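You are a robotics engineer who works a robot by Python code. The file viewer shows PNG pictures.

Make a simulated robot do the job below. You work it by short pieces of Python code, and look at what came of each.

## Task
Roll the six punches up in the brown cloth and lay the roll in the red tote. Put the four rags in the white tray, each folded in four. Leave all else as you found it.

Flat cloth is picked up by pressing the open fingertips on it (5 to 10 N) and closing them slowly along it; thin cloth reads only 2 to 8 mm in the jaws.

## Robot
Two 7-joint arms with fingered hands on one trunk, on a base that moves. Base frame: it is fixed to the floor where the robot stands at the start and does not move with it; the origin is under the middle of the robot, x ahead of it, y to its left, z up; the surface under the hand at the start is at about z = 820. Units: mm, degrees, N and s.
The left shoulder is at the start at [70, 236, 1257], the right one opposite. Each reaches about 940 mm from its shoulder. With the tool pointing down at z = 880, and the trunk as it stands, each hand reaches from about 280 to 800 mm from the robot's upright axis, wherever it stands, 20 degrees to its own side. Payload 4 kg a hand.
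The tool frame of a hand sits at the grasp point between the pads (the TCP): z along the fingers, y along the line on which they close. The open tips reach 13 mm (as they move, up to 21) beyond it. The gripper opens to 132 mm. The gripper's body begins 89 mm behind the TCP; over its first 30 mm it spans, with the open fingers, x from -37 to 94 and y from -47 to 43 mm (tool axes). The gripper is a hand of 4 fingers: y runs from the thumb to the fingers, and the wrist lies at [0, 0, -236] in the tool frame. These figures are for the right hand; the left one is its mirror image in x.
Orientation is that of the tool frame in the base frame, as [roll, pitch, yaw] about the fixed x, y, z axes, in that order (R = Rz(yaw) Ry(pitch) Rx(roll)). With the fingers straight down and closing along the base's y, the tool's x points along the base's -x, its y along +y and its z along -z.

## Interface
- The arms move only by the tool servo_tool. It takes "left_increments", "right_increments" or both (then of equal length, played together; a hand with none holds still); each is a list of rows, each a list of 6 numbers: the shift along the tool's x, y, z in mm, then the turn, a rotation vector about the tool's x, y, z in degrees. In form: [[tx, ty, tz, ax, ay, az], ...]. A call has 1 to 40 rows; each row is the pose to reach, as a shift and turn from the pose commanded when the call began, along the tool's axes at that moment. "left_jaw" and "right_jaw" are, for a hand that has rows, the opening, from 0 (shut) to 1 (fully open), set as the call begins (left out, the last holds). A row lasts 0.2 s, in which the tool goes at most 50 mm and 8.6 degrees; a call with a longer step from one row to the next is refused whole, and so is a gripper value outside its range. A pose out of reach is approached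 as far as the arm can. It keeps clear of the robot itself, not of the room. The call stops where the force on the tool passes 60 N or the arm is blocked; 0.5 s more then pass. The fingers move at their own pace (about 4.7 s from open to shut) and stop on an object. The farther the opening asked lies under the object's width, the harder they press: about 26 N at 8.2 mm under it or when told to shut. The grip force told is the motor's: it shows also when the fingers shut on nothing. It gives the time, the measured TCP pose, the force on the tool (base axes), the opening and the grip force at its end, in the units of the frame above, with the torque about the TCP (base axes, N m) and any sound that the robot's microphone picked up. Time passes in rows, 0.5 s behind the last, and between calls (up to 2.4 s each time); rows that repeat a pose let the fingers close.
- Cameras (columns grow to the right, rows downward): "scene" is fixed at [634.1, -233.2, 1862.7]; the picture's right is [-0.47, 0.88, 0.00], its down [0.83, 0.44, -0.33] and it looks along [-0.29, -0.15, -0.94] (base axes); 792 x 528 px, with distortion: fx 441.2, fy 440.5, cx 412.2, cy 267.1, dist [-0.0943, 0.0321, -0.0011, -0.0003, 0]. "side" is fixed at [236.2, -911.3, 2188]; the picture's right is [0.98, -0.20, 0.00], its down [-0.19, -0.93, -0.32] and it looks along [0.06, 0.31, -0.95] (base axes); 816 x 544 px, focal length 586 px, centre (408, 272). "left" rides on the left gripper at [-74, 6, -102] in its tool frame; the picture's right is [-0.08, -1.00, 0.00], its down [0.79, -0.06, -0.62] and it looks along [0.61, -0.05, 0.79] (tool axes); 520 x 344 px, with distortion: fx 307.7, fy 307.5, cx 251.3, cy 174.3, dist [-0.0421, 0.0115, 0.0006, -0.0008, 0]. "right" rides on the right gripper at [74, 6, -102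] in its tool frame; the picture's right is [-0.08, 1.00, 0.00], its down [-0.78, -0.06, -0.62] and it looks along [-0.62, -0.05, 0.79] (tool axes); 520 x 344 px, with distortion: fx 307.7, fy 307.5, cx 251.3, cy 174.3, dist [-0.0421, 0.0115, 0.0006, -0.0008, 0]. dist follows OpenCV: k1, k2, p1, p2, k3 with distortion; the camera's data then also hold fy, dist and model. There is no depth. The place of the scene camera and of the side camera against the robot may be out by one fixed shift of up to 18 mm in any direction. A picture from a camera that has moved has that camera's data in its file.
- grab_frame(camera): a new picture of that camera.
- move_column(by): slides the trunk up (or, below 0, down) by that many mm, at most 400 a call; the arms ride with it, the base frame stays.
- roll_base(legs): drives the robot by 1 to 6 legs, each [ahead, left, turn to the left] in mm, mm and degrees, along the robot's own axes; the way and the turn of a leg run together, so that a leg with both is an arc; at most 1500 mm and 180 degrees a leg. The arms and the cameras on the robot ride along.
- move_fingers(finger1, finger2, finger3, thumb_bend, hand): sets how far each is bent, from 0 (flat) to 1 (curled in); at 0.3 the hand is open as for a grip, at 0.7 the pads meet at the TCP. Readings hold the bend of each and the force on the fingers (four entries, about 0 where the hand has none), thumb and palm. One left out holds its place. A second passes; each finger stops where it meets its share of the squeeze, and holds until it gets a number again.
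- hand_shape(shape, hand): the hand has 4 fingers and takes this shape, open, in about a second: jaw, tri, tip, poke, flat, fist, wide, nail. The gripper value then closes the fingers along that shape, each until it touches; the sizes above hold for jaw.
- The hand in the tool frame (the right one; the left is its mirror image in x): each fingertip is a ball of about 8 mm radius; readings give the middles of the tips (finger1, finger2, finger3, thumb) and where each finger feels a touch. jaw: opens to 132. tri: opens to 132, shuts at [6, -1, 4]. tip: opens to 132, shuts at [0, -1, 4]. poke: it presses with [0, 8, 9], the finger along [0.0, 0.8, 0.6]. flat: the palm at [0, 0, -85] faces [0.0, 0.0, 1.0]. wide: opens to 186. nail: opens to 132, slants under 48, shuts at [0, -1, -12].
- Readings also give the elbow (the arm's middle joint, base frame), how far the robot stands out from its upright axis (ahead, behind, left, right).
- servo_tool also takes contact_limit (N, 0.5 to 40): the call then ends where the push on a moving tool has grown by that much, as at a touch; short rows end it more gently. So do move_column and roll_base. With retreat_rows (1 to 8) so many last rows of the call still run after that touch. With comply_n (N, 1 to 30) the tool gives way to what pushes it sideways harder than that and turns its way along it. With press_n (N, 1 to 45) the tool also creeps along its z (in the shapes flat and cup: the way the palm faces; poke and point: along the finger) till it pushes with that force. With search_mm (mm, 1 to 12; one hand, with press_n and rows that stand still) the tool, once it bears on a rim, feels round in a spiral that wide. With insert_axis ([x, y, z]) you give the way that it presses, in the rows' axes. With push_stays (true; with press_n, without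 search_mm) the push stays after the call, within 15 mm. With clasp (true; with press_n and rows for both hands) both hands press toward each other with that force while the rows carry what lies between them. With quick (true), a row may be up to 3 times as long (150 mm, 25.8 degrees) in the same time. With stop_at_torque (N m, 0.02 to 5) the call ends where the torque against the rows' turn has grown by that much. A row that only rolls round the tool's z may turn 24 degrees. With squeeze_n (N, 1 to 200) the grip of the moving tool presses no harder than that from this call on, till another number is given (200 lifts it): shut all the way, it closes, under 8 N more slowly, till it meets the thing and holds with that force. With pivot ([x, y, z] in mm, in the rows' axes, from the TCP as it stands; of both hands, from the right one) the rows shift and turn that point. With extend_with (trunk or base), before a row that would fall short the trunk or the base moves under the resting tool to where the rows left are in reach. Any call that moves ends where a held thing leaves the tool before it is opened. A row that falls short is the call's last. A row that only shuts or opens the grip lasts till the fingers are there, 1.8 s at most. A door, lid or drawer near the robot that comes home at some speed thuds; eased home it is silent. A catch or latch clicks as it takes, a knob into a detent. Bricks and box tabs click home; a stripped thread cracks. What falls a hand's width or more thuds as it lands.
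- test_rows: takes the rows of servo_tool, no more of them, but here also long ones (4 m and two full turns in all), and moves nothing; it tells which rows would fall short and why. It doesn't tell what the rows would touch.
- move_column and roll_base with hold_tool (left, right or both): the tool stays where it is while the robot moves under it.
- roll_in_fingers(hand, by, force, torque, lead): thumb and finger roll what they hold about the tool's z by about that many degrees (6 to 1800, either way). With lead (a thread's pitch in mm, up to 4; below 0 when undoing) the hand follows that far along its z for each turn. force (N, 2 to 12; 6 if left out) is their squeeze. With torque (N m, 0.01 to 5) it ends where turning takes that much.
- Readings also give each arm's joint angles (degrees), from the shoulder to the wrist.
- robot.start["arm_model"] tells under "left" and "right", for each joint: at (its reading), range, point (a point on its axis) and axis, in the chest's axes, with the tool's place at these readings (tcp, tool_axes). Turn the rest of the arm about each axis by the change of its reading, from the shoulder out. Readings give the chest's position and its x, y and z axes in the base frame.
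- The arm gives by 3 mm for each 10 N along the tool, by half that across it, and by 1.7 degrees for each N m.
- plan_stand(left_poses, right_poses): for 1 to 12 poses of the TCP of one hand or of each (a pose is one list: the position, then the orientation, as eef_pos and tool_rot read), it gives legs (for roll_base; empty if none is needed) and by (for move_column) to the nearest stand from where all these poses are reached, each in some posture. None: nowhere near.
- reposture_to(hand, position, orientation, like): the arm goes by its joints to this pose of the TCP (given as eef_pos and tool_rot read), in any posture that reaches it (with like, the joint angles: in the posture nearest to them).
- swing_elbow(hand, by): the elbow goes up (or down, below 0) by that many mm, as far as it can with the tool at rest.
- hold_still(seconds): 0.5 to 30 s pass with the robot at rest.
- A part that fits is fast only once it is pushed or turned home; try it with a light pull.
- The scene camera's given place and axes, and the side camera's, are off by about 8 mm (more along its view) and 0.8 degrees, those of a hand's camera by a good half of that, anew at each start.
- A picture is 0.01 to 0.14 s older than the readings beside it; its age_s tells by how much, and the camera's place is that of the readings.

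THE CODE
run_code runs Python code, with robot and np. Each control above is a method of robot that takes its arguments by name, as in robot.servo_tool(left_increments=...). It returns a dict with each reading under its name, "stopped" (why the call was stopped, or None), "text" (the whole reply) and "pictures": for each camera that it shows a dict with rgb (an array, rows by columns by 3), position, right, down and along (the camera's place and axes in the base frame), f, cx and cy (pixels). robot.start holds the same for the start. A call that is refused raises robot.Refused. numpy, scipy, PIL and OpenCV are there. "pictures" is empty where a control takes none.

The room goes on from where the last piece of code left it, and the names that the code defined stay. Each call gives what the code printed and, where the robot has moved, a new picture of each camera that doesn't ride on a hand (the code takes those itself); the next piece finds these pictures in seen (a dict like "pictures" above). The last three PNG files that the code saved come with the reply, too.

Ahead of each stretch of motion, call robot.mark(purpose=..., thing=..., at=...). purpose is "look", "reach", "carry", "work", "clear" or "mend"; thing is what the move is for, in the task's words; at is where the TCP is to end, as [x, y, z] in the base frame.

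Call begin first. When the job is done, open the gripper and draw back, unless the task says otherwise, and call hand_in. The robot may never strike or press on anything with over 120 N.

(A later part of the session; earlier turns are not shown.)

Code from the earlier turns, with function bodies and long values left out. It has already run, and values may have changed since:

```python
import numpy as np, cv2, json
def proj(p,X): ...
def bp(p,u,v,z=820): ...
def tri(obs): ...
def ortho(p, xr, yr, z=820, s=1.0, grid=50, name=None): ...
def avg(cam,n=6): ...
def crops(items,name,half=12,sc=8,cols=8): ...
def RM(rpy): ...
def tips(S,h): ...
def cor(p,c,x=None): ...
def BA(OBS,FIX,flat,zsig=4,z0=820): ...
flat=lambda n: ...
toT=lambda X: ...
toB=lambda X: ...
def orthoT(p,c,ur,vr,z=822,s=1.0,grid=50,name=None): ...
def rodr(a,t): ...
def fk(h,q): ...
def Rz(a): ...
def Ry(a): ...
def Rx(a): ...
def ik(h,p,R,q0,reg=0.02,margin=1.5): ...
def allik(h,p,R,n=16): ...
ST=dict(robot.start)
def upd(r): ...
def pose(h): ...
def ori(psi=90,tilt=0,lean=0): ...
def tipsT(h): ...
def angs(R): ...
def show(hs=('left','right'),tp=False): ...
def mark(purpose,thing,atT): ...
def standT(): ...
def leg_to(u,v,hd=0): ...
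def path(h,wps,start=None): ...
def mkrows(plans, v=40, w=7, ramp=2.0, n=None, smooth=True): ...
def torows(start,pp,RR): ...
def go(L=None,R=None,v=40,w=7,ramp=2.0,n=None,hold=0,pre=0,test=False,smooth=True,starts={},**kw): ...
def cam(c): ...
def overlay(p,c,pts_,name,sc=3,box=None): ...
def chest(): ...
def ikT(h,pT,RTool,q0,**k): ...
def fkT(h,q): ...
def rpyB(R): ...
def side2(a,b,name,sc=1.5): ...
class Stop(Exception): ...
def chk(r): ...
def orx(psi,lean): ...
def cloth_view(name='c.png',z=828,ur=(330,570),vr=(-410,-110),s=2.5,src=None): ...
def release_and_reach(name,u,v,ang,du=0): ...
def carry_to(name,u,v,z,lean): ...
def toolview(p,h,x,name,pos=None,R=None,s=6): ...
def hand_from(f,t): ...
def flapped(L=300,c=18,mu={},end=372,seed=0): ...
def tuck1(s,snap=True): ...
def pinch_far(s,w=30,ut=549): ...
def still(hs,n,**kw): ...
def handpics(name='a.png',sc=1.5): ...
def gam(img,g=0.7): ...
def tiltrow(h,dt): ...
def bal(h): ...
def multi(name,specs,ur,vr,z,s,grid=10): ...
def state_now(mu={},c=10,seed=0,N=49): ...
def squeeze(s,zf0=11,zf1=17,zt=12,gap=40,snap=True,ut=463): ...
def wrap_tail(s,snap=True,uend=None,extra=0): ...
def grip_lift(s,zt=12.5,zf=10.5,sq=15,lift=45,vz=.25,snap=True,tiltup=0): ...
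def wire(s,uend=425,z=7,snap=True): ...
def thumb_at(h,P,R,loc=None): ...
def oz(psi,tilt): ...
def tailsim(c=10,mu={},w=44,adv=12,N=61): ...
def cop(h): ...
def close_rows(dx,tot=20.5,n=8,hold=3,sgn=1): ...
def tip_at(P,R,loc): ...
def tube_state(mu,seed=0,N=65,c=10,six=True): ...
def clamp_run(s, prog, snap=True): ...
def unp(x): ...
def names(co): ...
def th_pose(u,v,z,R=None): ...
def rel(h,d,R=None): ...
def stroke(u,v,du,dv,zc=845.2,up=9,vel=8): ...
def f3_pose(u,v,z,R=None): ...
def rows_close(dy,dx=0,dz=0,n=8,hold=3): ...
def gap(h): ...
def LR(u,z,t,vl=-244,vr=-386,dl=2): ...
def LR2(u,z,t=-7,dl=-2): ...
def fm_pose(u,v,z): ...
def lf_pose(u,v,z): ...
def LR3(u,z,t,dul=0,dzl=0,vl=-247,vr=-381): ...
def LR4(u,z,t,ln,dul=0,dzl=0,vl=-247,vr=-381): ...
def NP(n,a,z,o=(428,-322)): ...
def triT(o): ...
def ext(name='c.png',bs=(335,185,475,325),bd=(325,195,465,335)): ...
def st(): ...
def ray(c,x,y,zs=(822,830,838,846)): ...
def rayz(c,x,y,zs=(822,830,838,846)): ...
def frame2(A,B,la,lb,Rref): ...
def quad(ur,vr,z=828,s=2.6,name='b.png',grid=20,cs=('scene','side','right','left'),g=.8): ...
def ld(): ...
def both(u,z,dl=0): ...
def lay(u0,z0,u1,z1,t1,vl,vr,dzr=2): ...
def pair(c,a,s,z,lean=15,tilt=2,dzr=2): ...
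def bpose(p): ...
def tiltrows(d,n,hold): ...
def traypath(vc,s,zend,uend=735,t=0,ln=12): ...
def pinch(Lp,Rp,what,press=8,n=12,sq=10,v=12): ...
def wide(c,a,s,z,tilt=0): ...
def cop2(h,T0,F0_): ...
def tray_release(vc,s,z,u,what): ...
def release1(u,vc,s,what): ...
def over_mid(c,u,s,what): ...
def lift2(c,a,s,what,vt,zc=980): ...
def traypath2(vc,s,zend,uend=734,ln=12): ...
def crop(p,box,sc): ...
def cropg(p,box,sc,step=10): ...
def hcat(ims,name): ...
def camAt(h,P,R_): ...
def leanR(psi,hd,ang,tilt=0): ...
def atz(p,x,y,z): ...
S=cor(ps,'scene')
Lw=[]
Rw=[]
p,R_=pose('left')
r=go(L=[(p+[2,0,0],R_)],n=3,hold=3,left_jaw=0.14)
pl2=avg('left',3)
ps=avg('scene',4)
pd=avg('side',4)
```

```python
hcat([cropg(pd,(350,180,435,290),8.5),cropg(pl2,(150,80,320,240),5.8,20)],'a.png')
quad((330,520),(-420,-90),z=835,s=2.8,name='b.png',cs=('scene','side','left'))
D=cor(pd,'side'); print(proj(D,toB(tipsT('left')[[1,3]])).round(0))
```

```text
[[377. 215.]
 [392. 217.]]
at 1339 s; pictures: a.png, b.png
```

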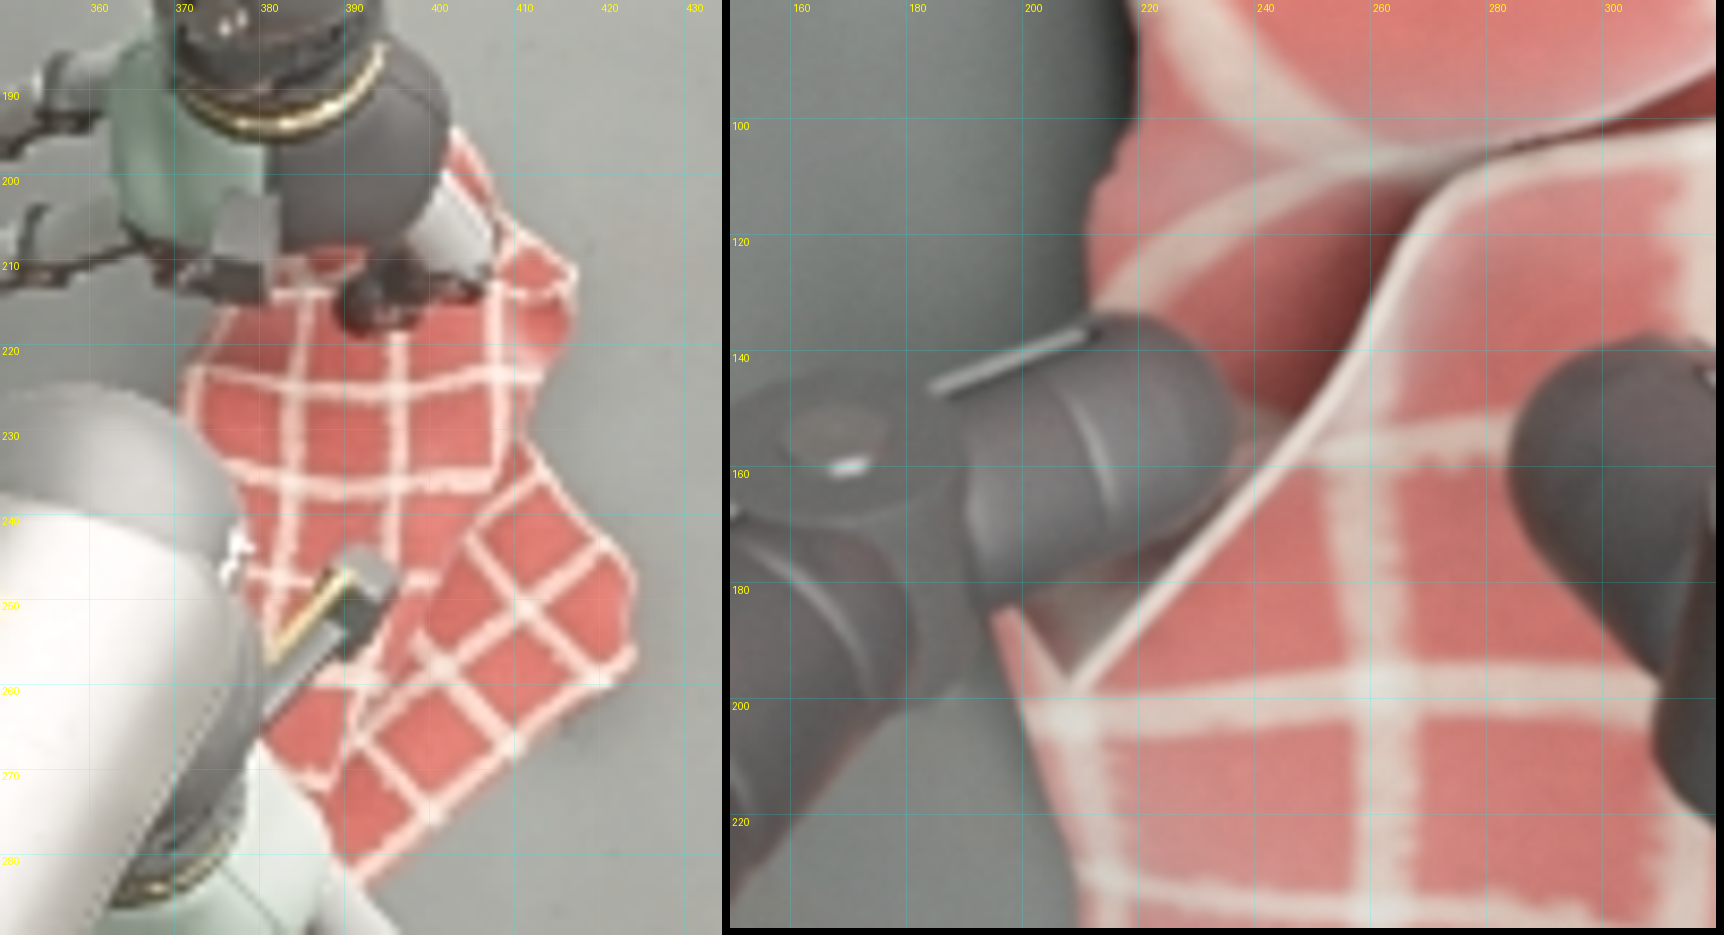

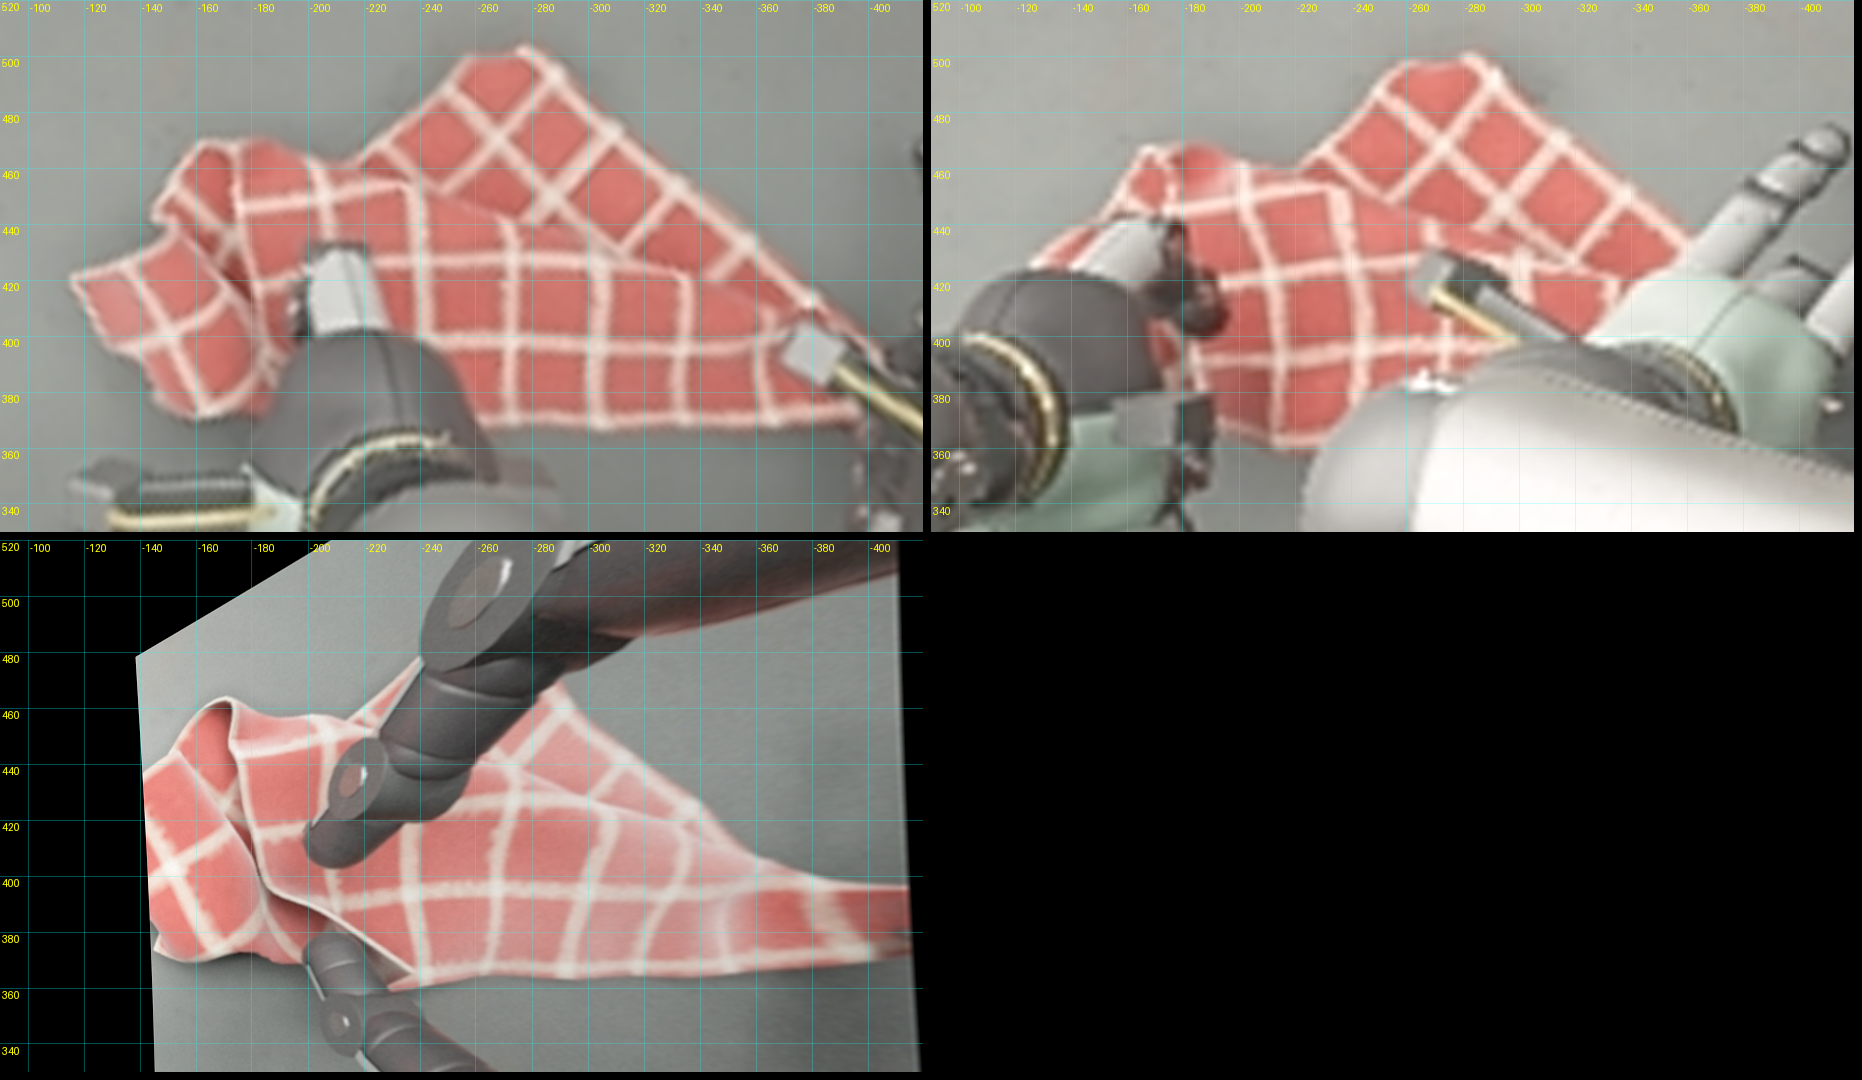

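```python
RL=oz(55,0); floc=np.array(ST['left_fingertips'][1])
mark('mend','red rag',[373,-207,853])
r=go(L=[(tip_at([368,-201,849.5],RL,floc),RL)],v=10,w=8,hold=1); print(r['stopped']); show(('left',),tp=True)
pl3=avg('left',3); cropg(pl3,(130,60,360,280),4,20).save('a.png')
L3=cor(pl3,'left'); L2=cor(pl2,'left')
```

```text
None
left T [ 382.  -211.3  854. ] psi,tilt,lean [54.9 -0.4  0.4] F [0.4 0.1 0.4] w 20.1 g 0.0 ff [0.1, 0.0, 0.0, 0.1, 0.0, 0.0] q [ 114.    3. -120.  120.  -54.    7.  -12.]
   tips [[-22.4, 102.0, -12.4], [-0.1, 17.1, 4.6], [23.2, 102.5, -12.4], [-0.4, -19.1, 3.3]] bend [0.02, 0.65, 0.0, 0.64] T [[311.3, -134.4, 866.5], [368.1, -201.4, 849.4], [284.7, -171.4, 866.0], [397.8, -221.9, 850.7]]
t 1340.8 stopped None []
at 1341 s; pictures: scene, side, a.png
```

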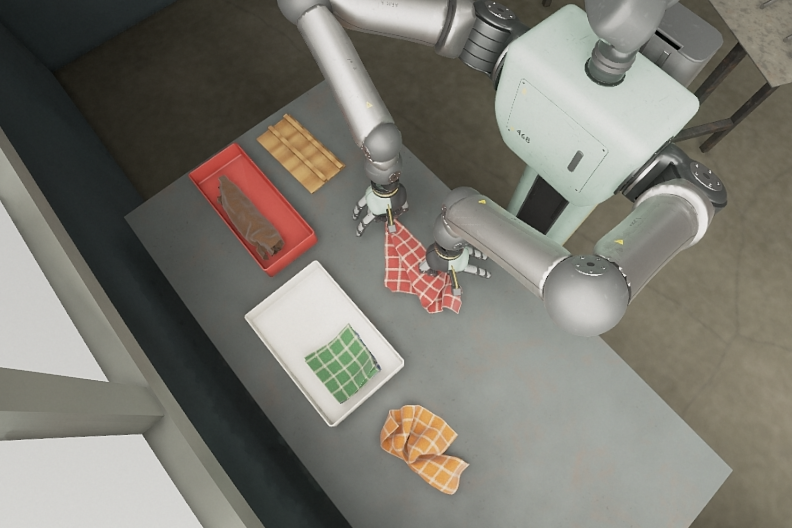

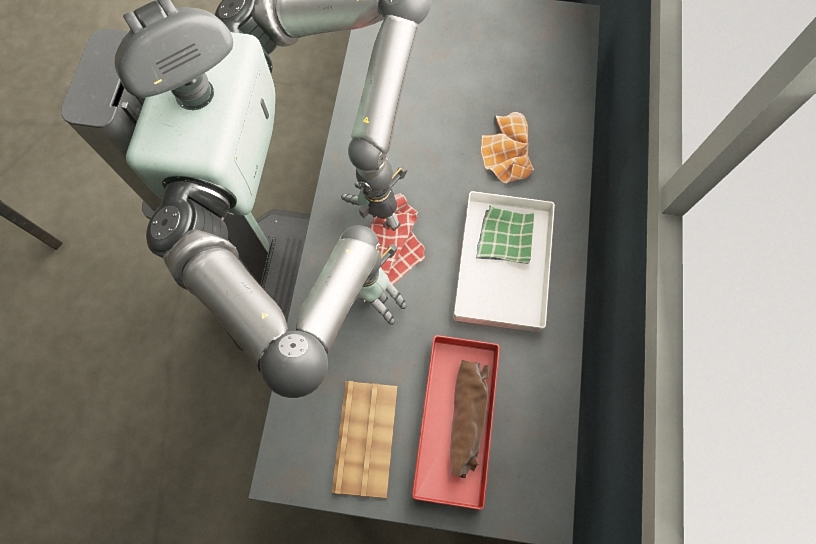

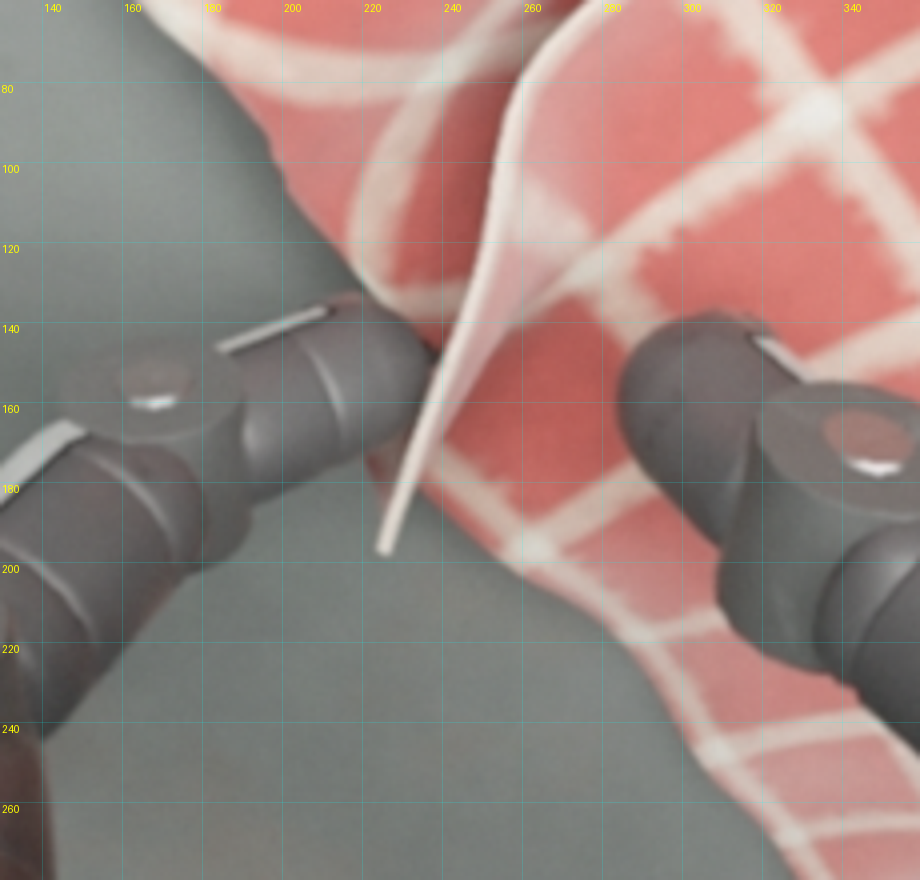

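```python
p,R_=pose('left')
r=go(L=[(p+R_@np.array([0,5.5,1.0]),R_)],n=3,hold=5,left_jaw=0,squeeze_n=12); print(r['stopped'],gap('left')); show(('left',),tp=True)
pl3=avg('left',2); a=cropg(pl3,(130,40,380,280),3.3,20)
if gap('left')>13.8:
    mark('mend','red rag',[400,-405,930])
    r=go(L=[((388,-203,875),oz(65,0)),((405,-195,935),oz(80,0))],R=[((392,-404,877),oz(243,0)),((405,-405,935),oz(243,0))],v=16,left_jaw=0,right_jaw=0,squeeze_n=12); print(r['stopped']); st()
hcat([a,cropg(avg('left',2),(100,0,420,344),2.3,20)],'a.png')
```

```text
None 16.9
left T [ 377.6 -207.2  852.6] psi,tilt,lean [55.  -0.4  0.4] F [-0.7 -0.8  0.7] w 0.0 g 11.6 ff [0.0, 0.0, 0.1, 0.1, 0.0, 0.0] q [ 115.    3. -121.  121.  -53.    7.  -11.]
   tips [[-22.6, 94.5, -5.4], [-0.1, 9.3, 7.4], [22.8, 93.3, -3.9], [-0.3, -7.1, 3.2]] bend [0.1, 0.69, 0.1, 0.7] T [[313.1, -134.6, 858.0], [370.1, -201.8, 845.2], [288.1, -172.4, 856.1], [383.6, -211.0, 849.4]]
t 1342.9 stopped None []
None
R [ 405. -405.  935.] [-0.6  0.4  1.4] 15.2 | L [0.1 0.  0.5] 14.5 12.3 [[333.0, 932.0], [397.0, 928.0], [323.0, 932.0], [411.0, 931.0]]
at 1345 s; pictures: scene, side, a.png
```

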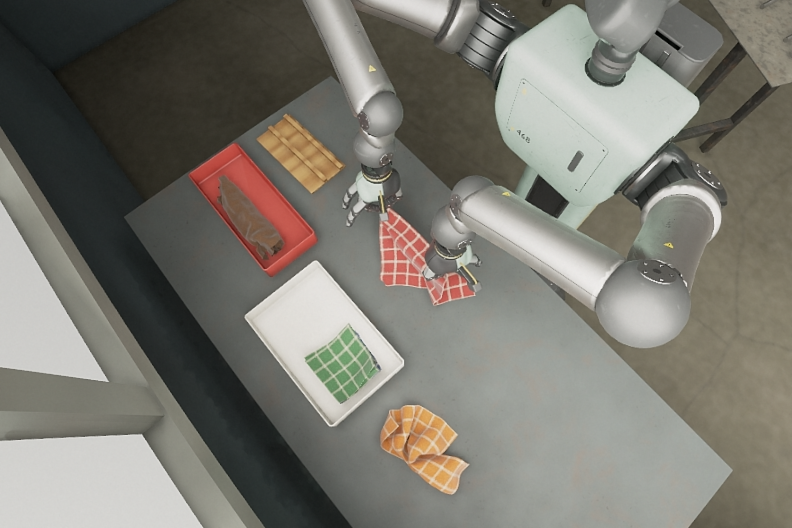

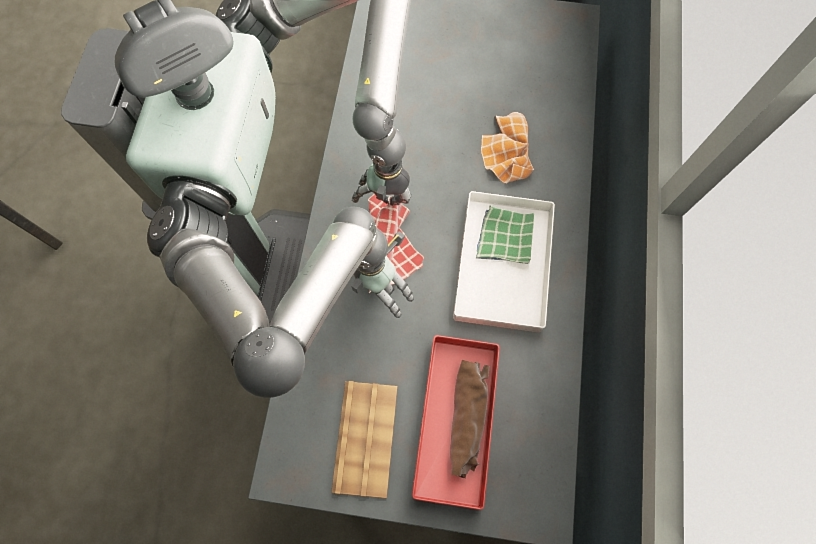

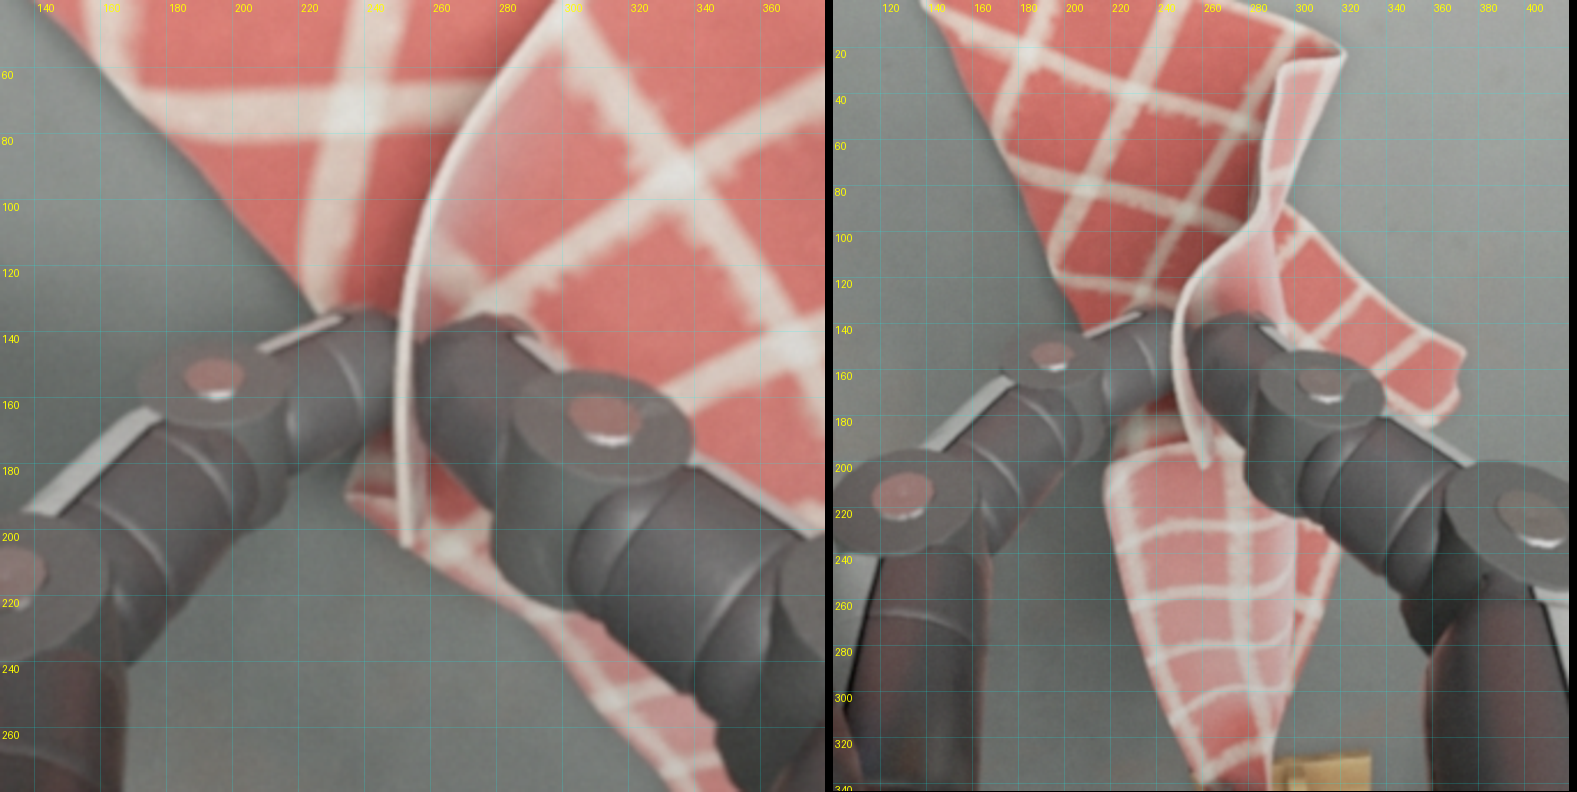

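```python
mark('mend','red rag',[405,-411,1105])
Lw=[((408,-191,1020),oz(86,0)),((405,-189,1105),oz(90,0))]; Rw=[((408,-408,1020),oz(244,0)),((405,-411,1105),oz(245,0))]
r=go(L=Lw,R=Rw,v=26,test=True)
r=go(L=Lw,R=Rw,v=26,hold=2,left_jaw=0,right_jaw=0,squeeze_n=12); print(r['stopped']); st()
handpics('a.png',1.5)
ps=avg('scene',3); cropg(ps,(350,140,500,300),6).save('b.png')
```

```text
9 rows: every row is in reach
left fingertips at the last pose, as now bent (base frame): [[251.0, -267.0, 1101.0], [309.0, -312.0, 1098.0], [236.0, -310.0, 1102.0], [322.0, -317.0, 1102.0]]
right fingertips at the last pose, as now bent (base frame): [[314.0, -563.0, 1101.0], [248.0, -530.0, 1101.0], [281.0, -595.0, 1102.0], [237.0, -519.0, 1102.0]]
None
R [ 405. -412. 1105.] [-0.6  1.3  1.4] 15.2 | L [-0.  -0.9  0.3] 14.5 11.7 [[327.0, 1101.0], [397.0, 1098.0], [326.0, 1101.0], [411.0, 1101.0]]
at 1350 s; pictures: scene, side, a.png, b.png
```

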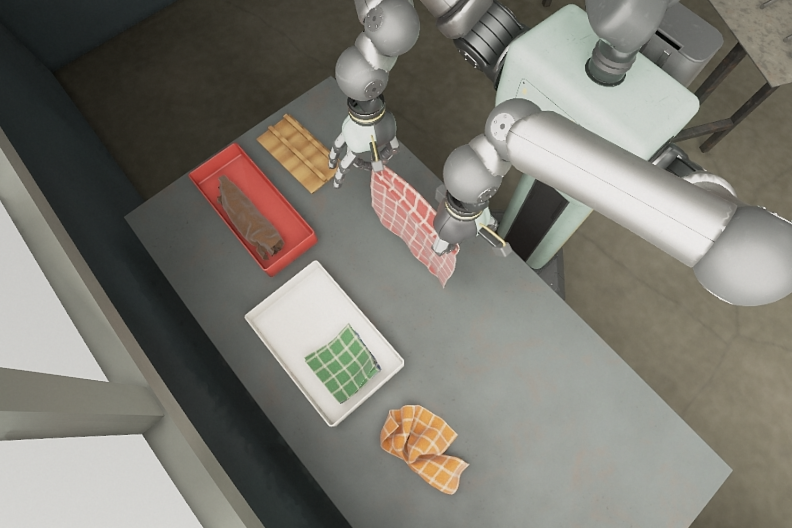

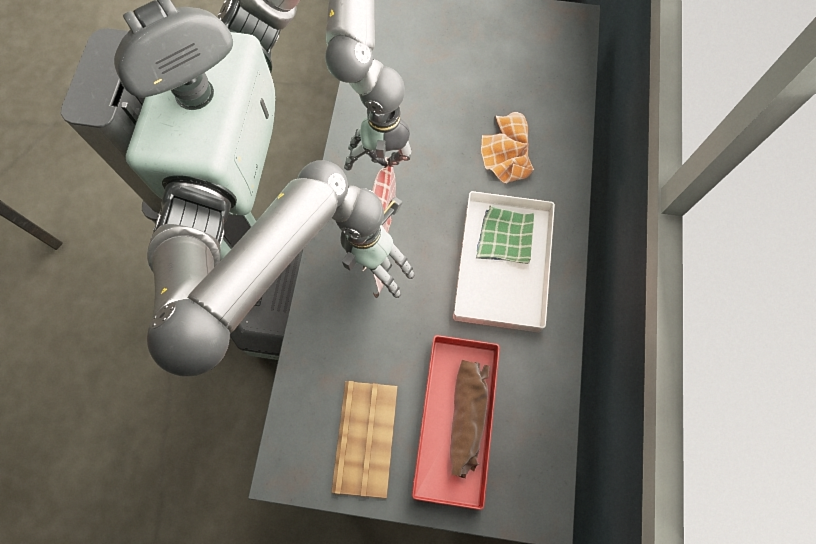

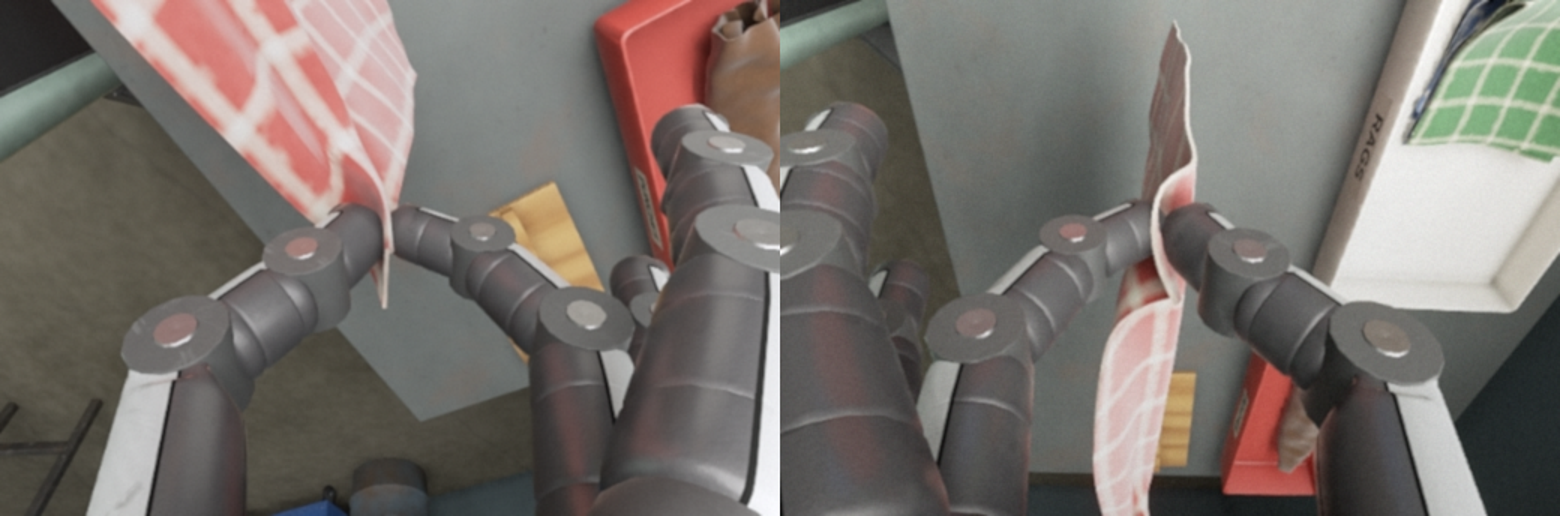

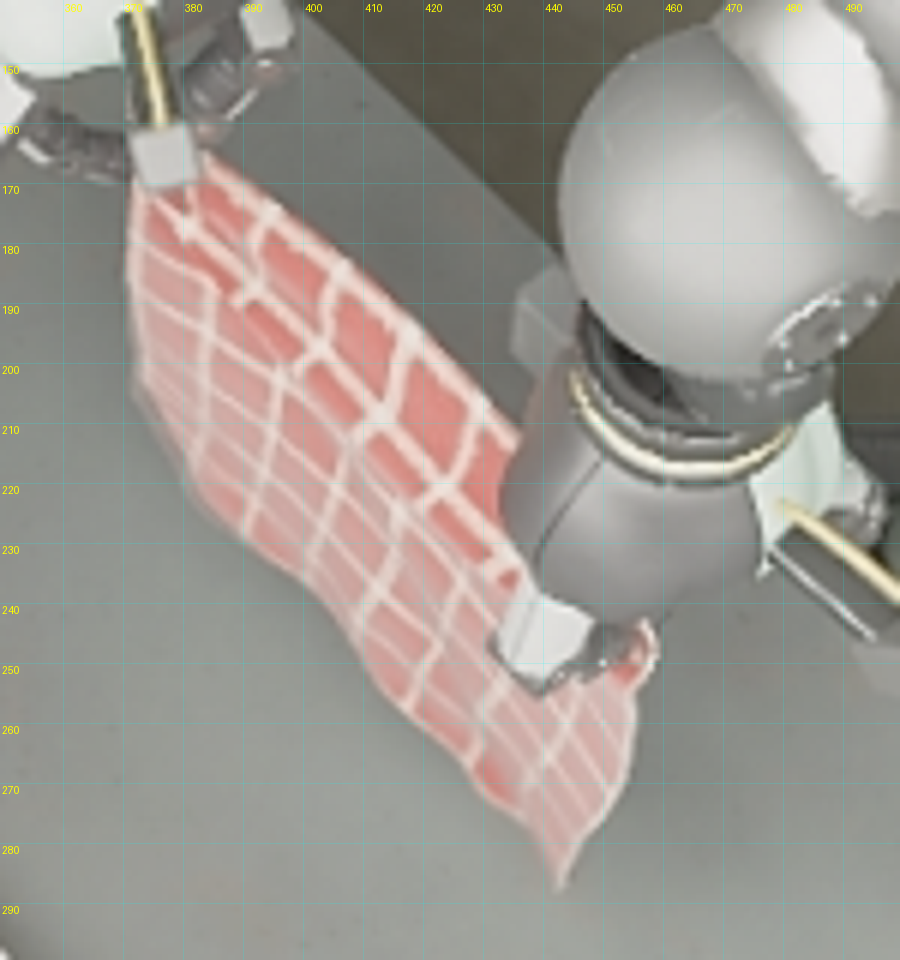

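```python
pl2=avg('left',2); pr=avg('right',2); ps=avg('scene',3)
hcat([cropg(pl2,(190,0,330,240),4,20),cropg(pr,(170,0,310,240),4,20),cropg(ps,(360,160,470,300),6.8)],'a.png')
S=cor(ps,'scene'); L2=cor(pl2,'left'); Rr=cor(pr,'right')
print(triT([(S,443,288),(L2,263,14)]),triT([(S,372,204),(Rr,277,48)]))
print(tipsT('left')[[1,3]].mean(0).round(1),tipsT('right')[[1,3]].mean(0).round(1))
```

```text
(array([ 412.2, -177.4,  866.6]), array([0., 0.])) (array([ 421.9, -415.4,  951.8]), array([3.8, 3.8]))
[ 403.9 -189.  1099.2] [ 406.3 -412.3 1101.8]
at 1350 s; pictures: a.png
```

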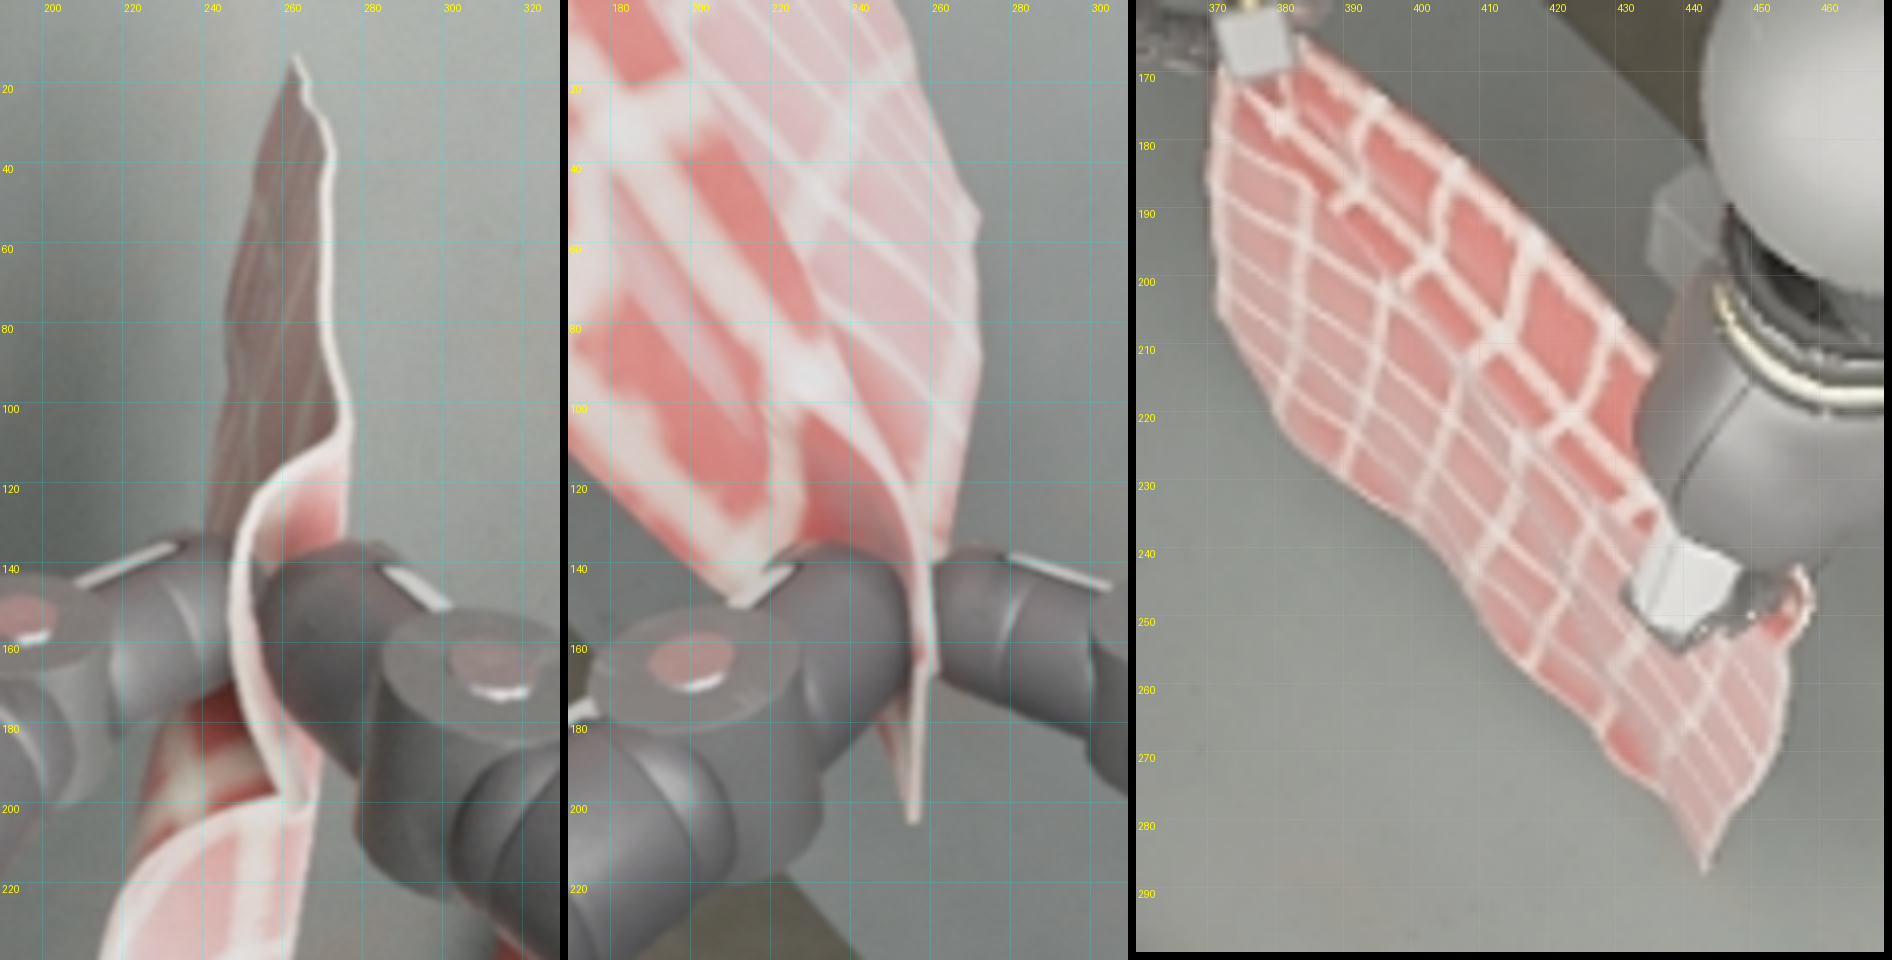

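```python
Lw=[];Rw=[]
for u,z in [(388,1078),(402,1050),(460,1000),(520,950),(562,918)]:
    Lw.append(((u+1,-190,z+1),oz(90,0))); Rw.append(((u-1,-410,z-1),oz(245,0)))
r=go(L=Lw,R=Rw,v=18,test=True)
if 'every row' in r['text']:
    mark('work','red rag',[561,-410,917])
    r=go(L=Lw,R=Rw,v=18,hold=1,left_jaw=0,right_jaw=0,squeeze_n=12); print(r['stopped']); st()
    handpics('a.png',1.5)
    quad((360,600),(-460,-140),z=823,s=2.6,name='b.png')
```

```text
18 rows: every row is in reach
left fingertips at the last pose, as now bent (base frame): [[400.0, -323.0, 915.0], [458.0, -368.0, 912.0], [384.0, -366.0, 916.0], [471.0, -373.0, 916.0]]
right fingertips at the last pose, as now bent (base frame): [[460.0, -614.0, 913.0], [395.0, -582.0, 913.0], [428.0, -647.0, 914.0], [384.0, -571.0, 914.0]]
None
R [ 560. -410.  916.] [-0.4  1.1  1.7] 15.2 | L [-0.1 -0.4  0.4] 14.5 11.6 [[486.0, 915.0], [556.0, 912.0], [485.0, 916.0], [570.0, 916.0]]
at 1354 s; pictures: scene, side, a.png, b.png
```

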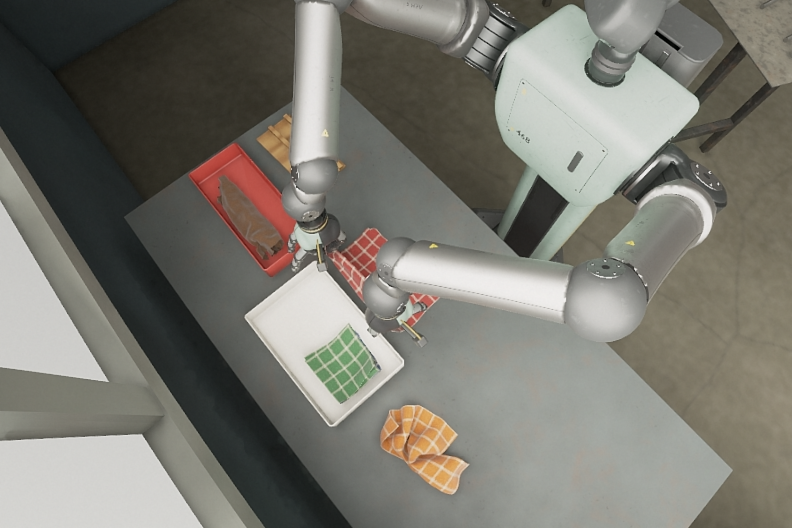

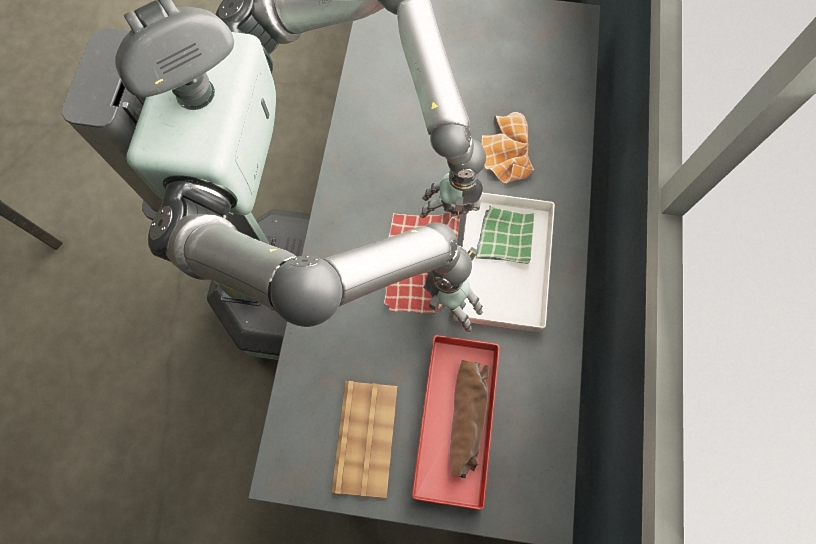

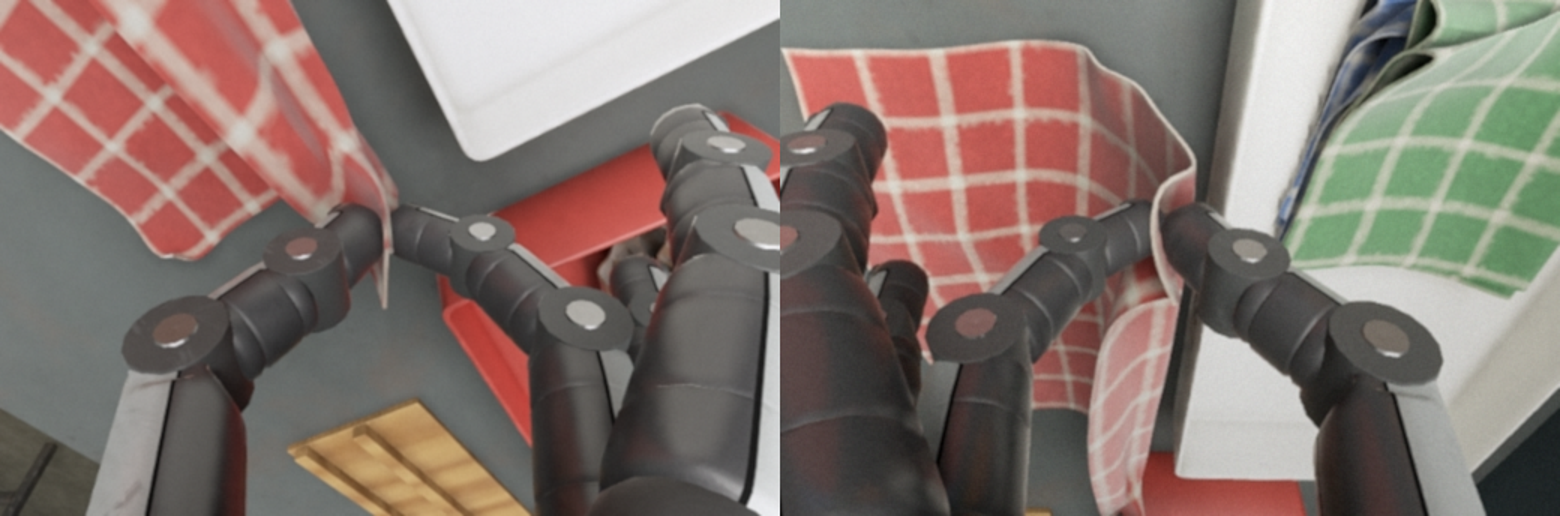

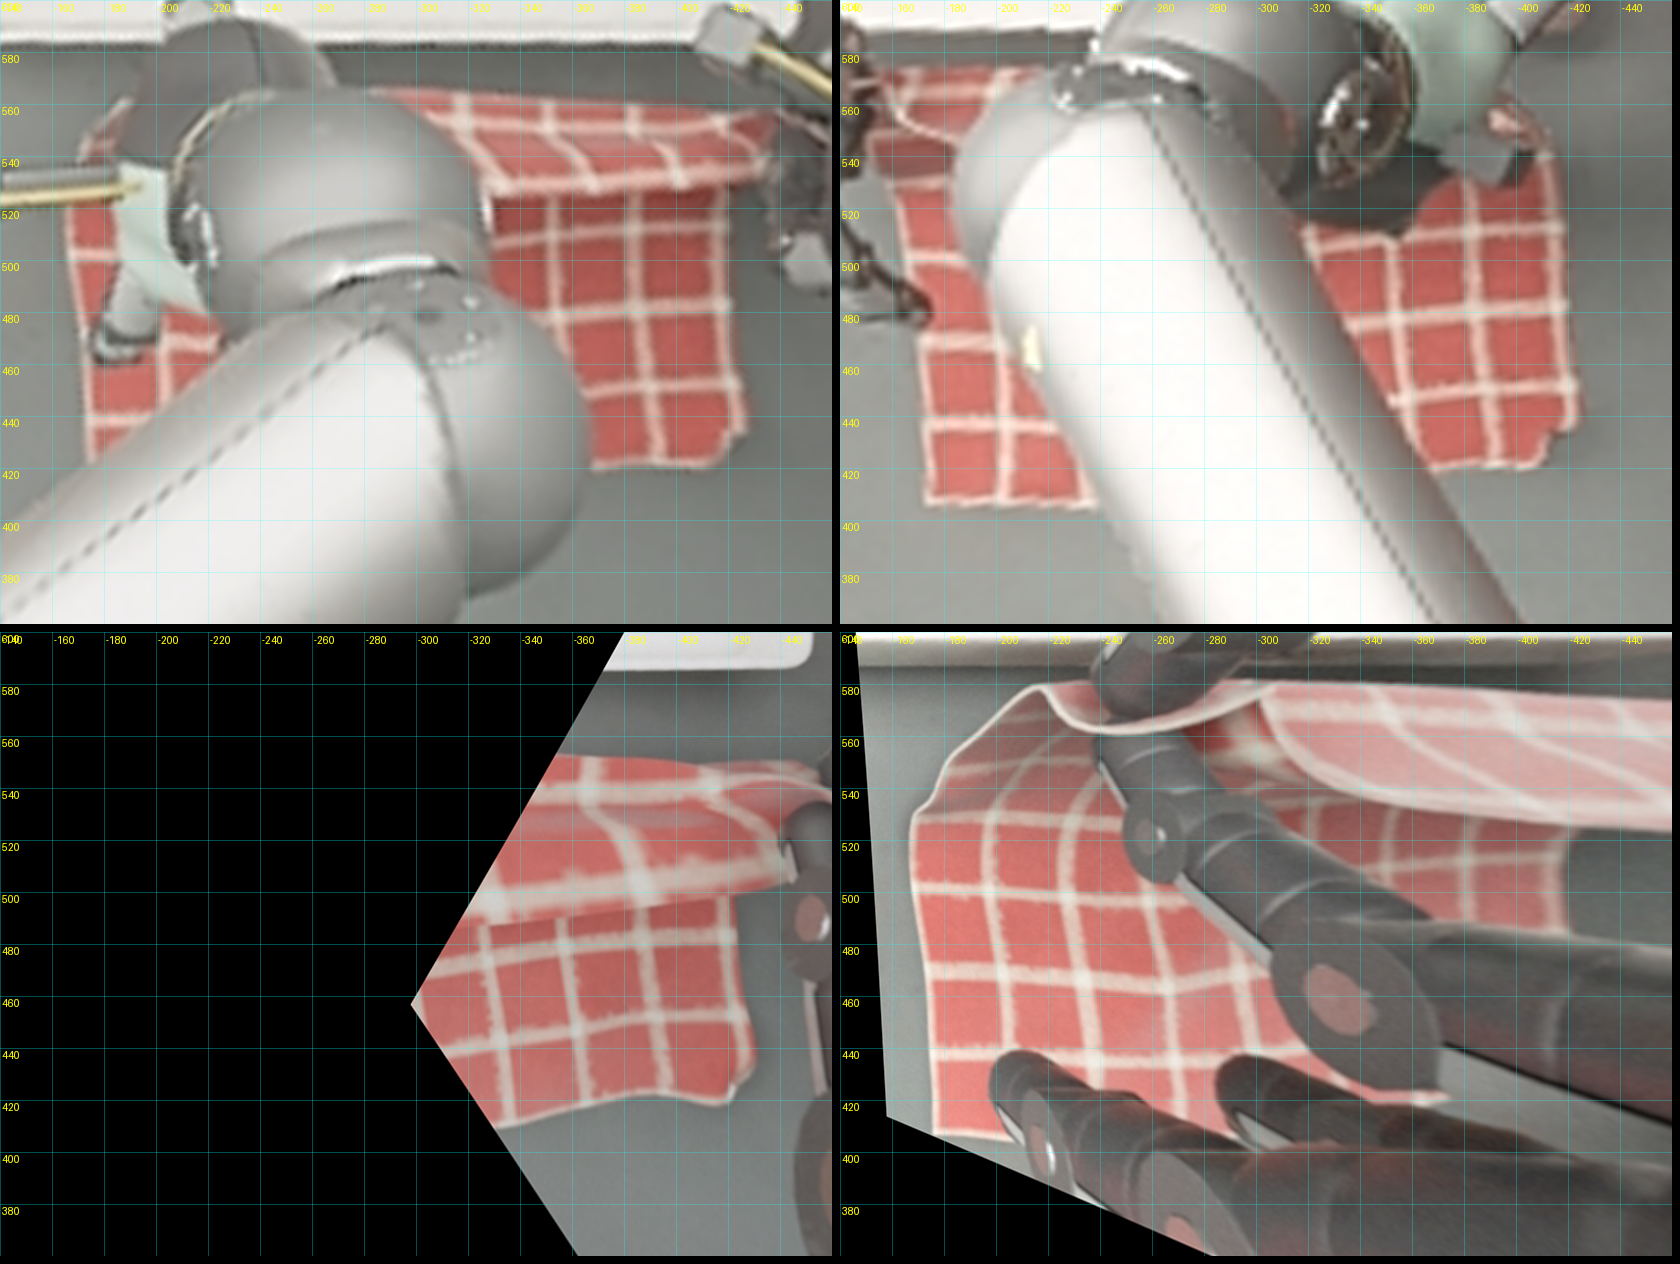

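```python
Lw=[];Rw=[]
for k,(u,z) in enumerate([(520,912),(472,886),(442,850)]):
    f=(k+1)/3
    Lw.append(((u-6*f,-190+2*f,z),oz(90+3*f,0))); Rw.append(((u+6*f,-410+3*f,z),oz(245+5*f,12*f)))
r=go(L=Lw,R=Rw,v=15,test=True)
if 'every row' in r['text']:
    mark('work','red rag',[448,-407,842])
    r=go(L=Lw,R=Rw,v=15,hold=1,left_jaw=0,right_jaw=0,squeeze_n=12); print(r['stopped']); st()
    handpics('a.png',1.5)
    quad((360,600),(-460,-140),z=828,s=2.6,name='b.png')
```

```text
13 rows: every row is in reach
left fingertips at the last pose, as now bent (base frame): [[278.0, -281.0, 846.0], [339.0, -323.0, 843.0], [265.0, -325.0, 846.0], [352.0, -327.0, 847.0]]
right fingertips at the last pose, as now bent (base frame): [[358.0, -566.0, 863.0], [292.0, -541.0, 848.0], [329.0, -602.0, 864.0], [279.0, -531.0, 846.0]]
None
R [ 448. -408.  850.] [-0.4  1.4  1.5] 15.2 | L [ 0.3 -0.8  0.7] 14.5 11.5 [[357.0, 846.0], [428.0, 842.0], [359.0, 846.0], [442.0, 846.0]]
at 1357 s; pictures: scene, side, a.png, b.png
```

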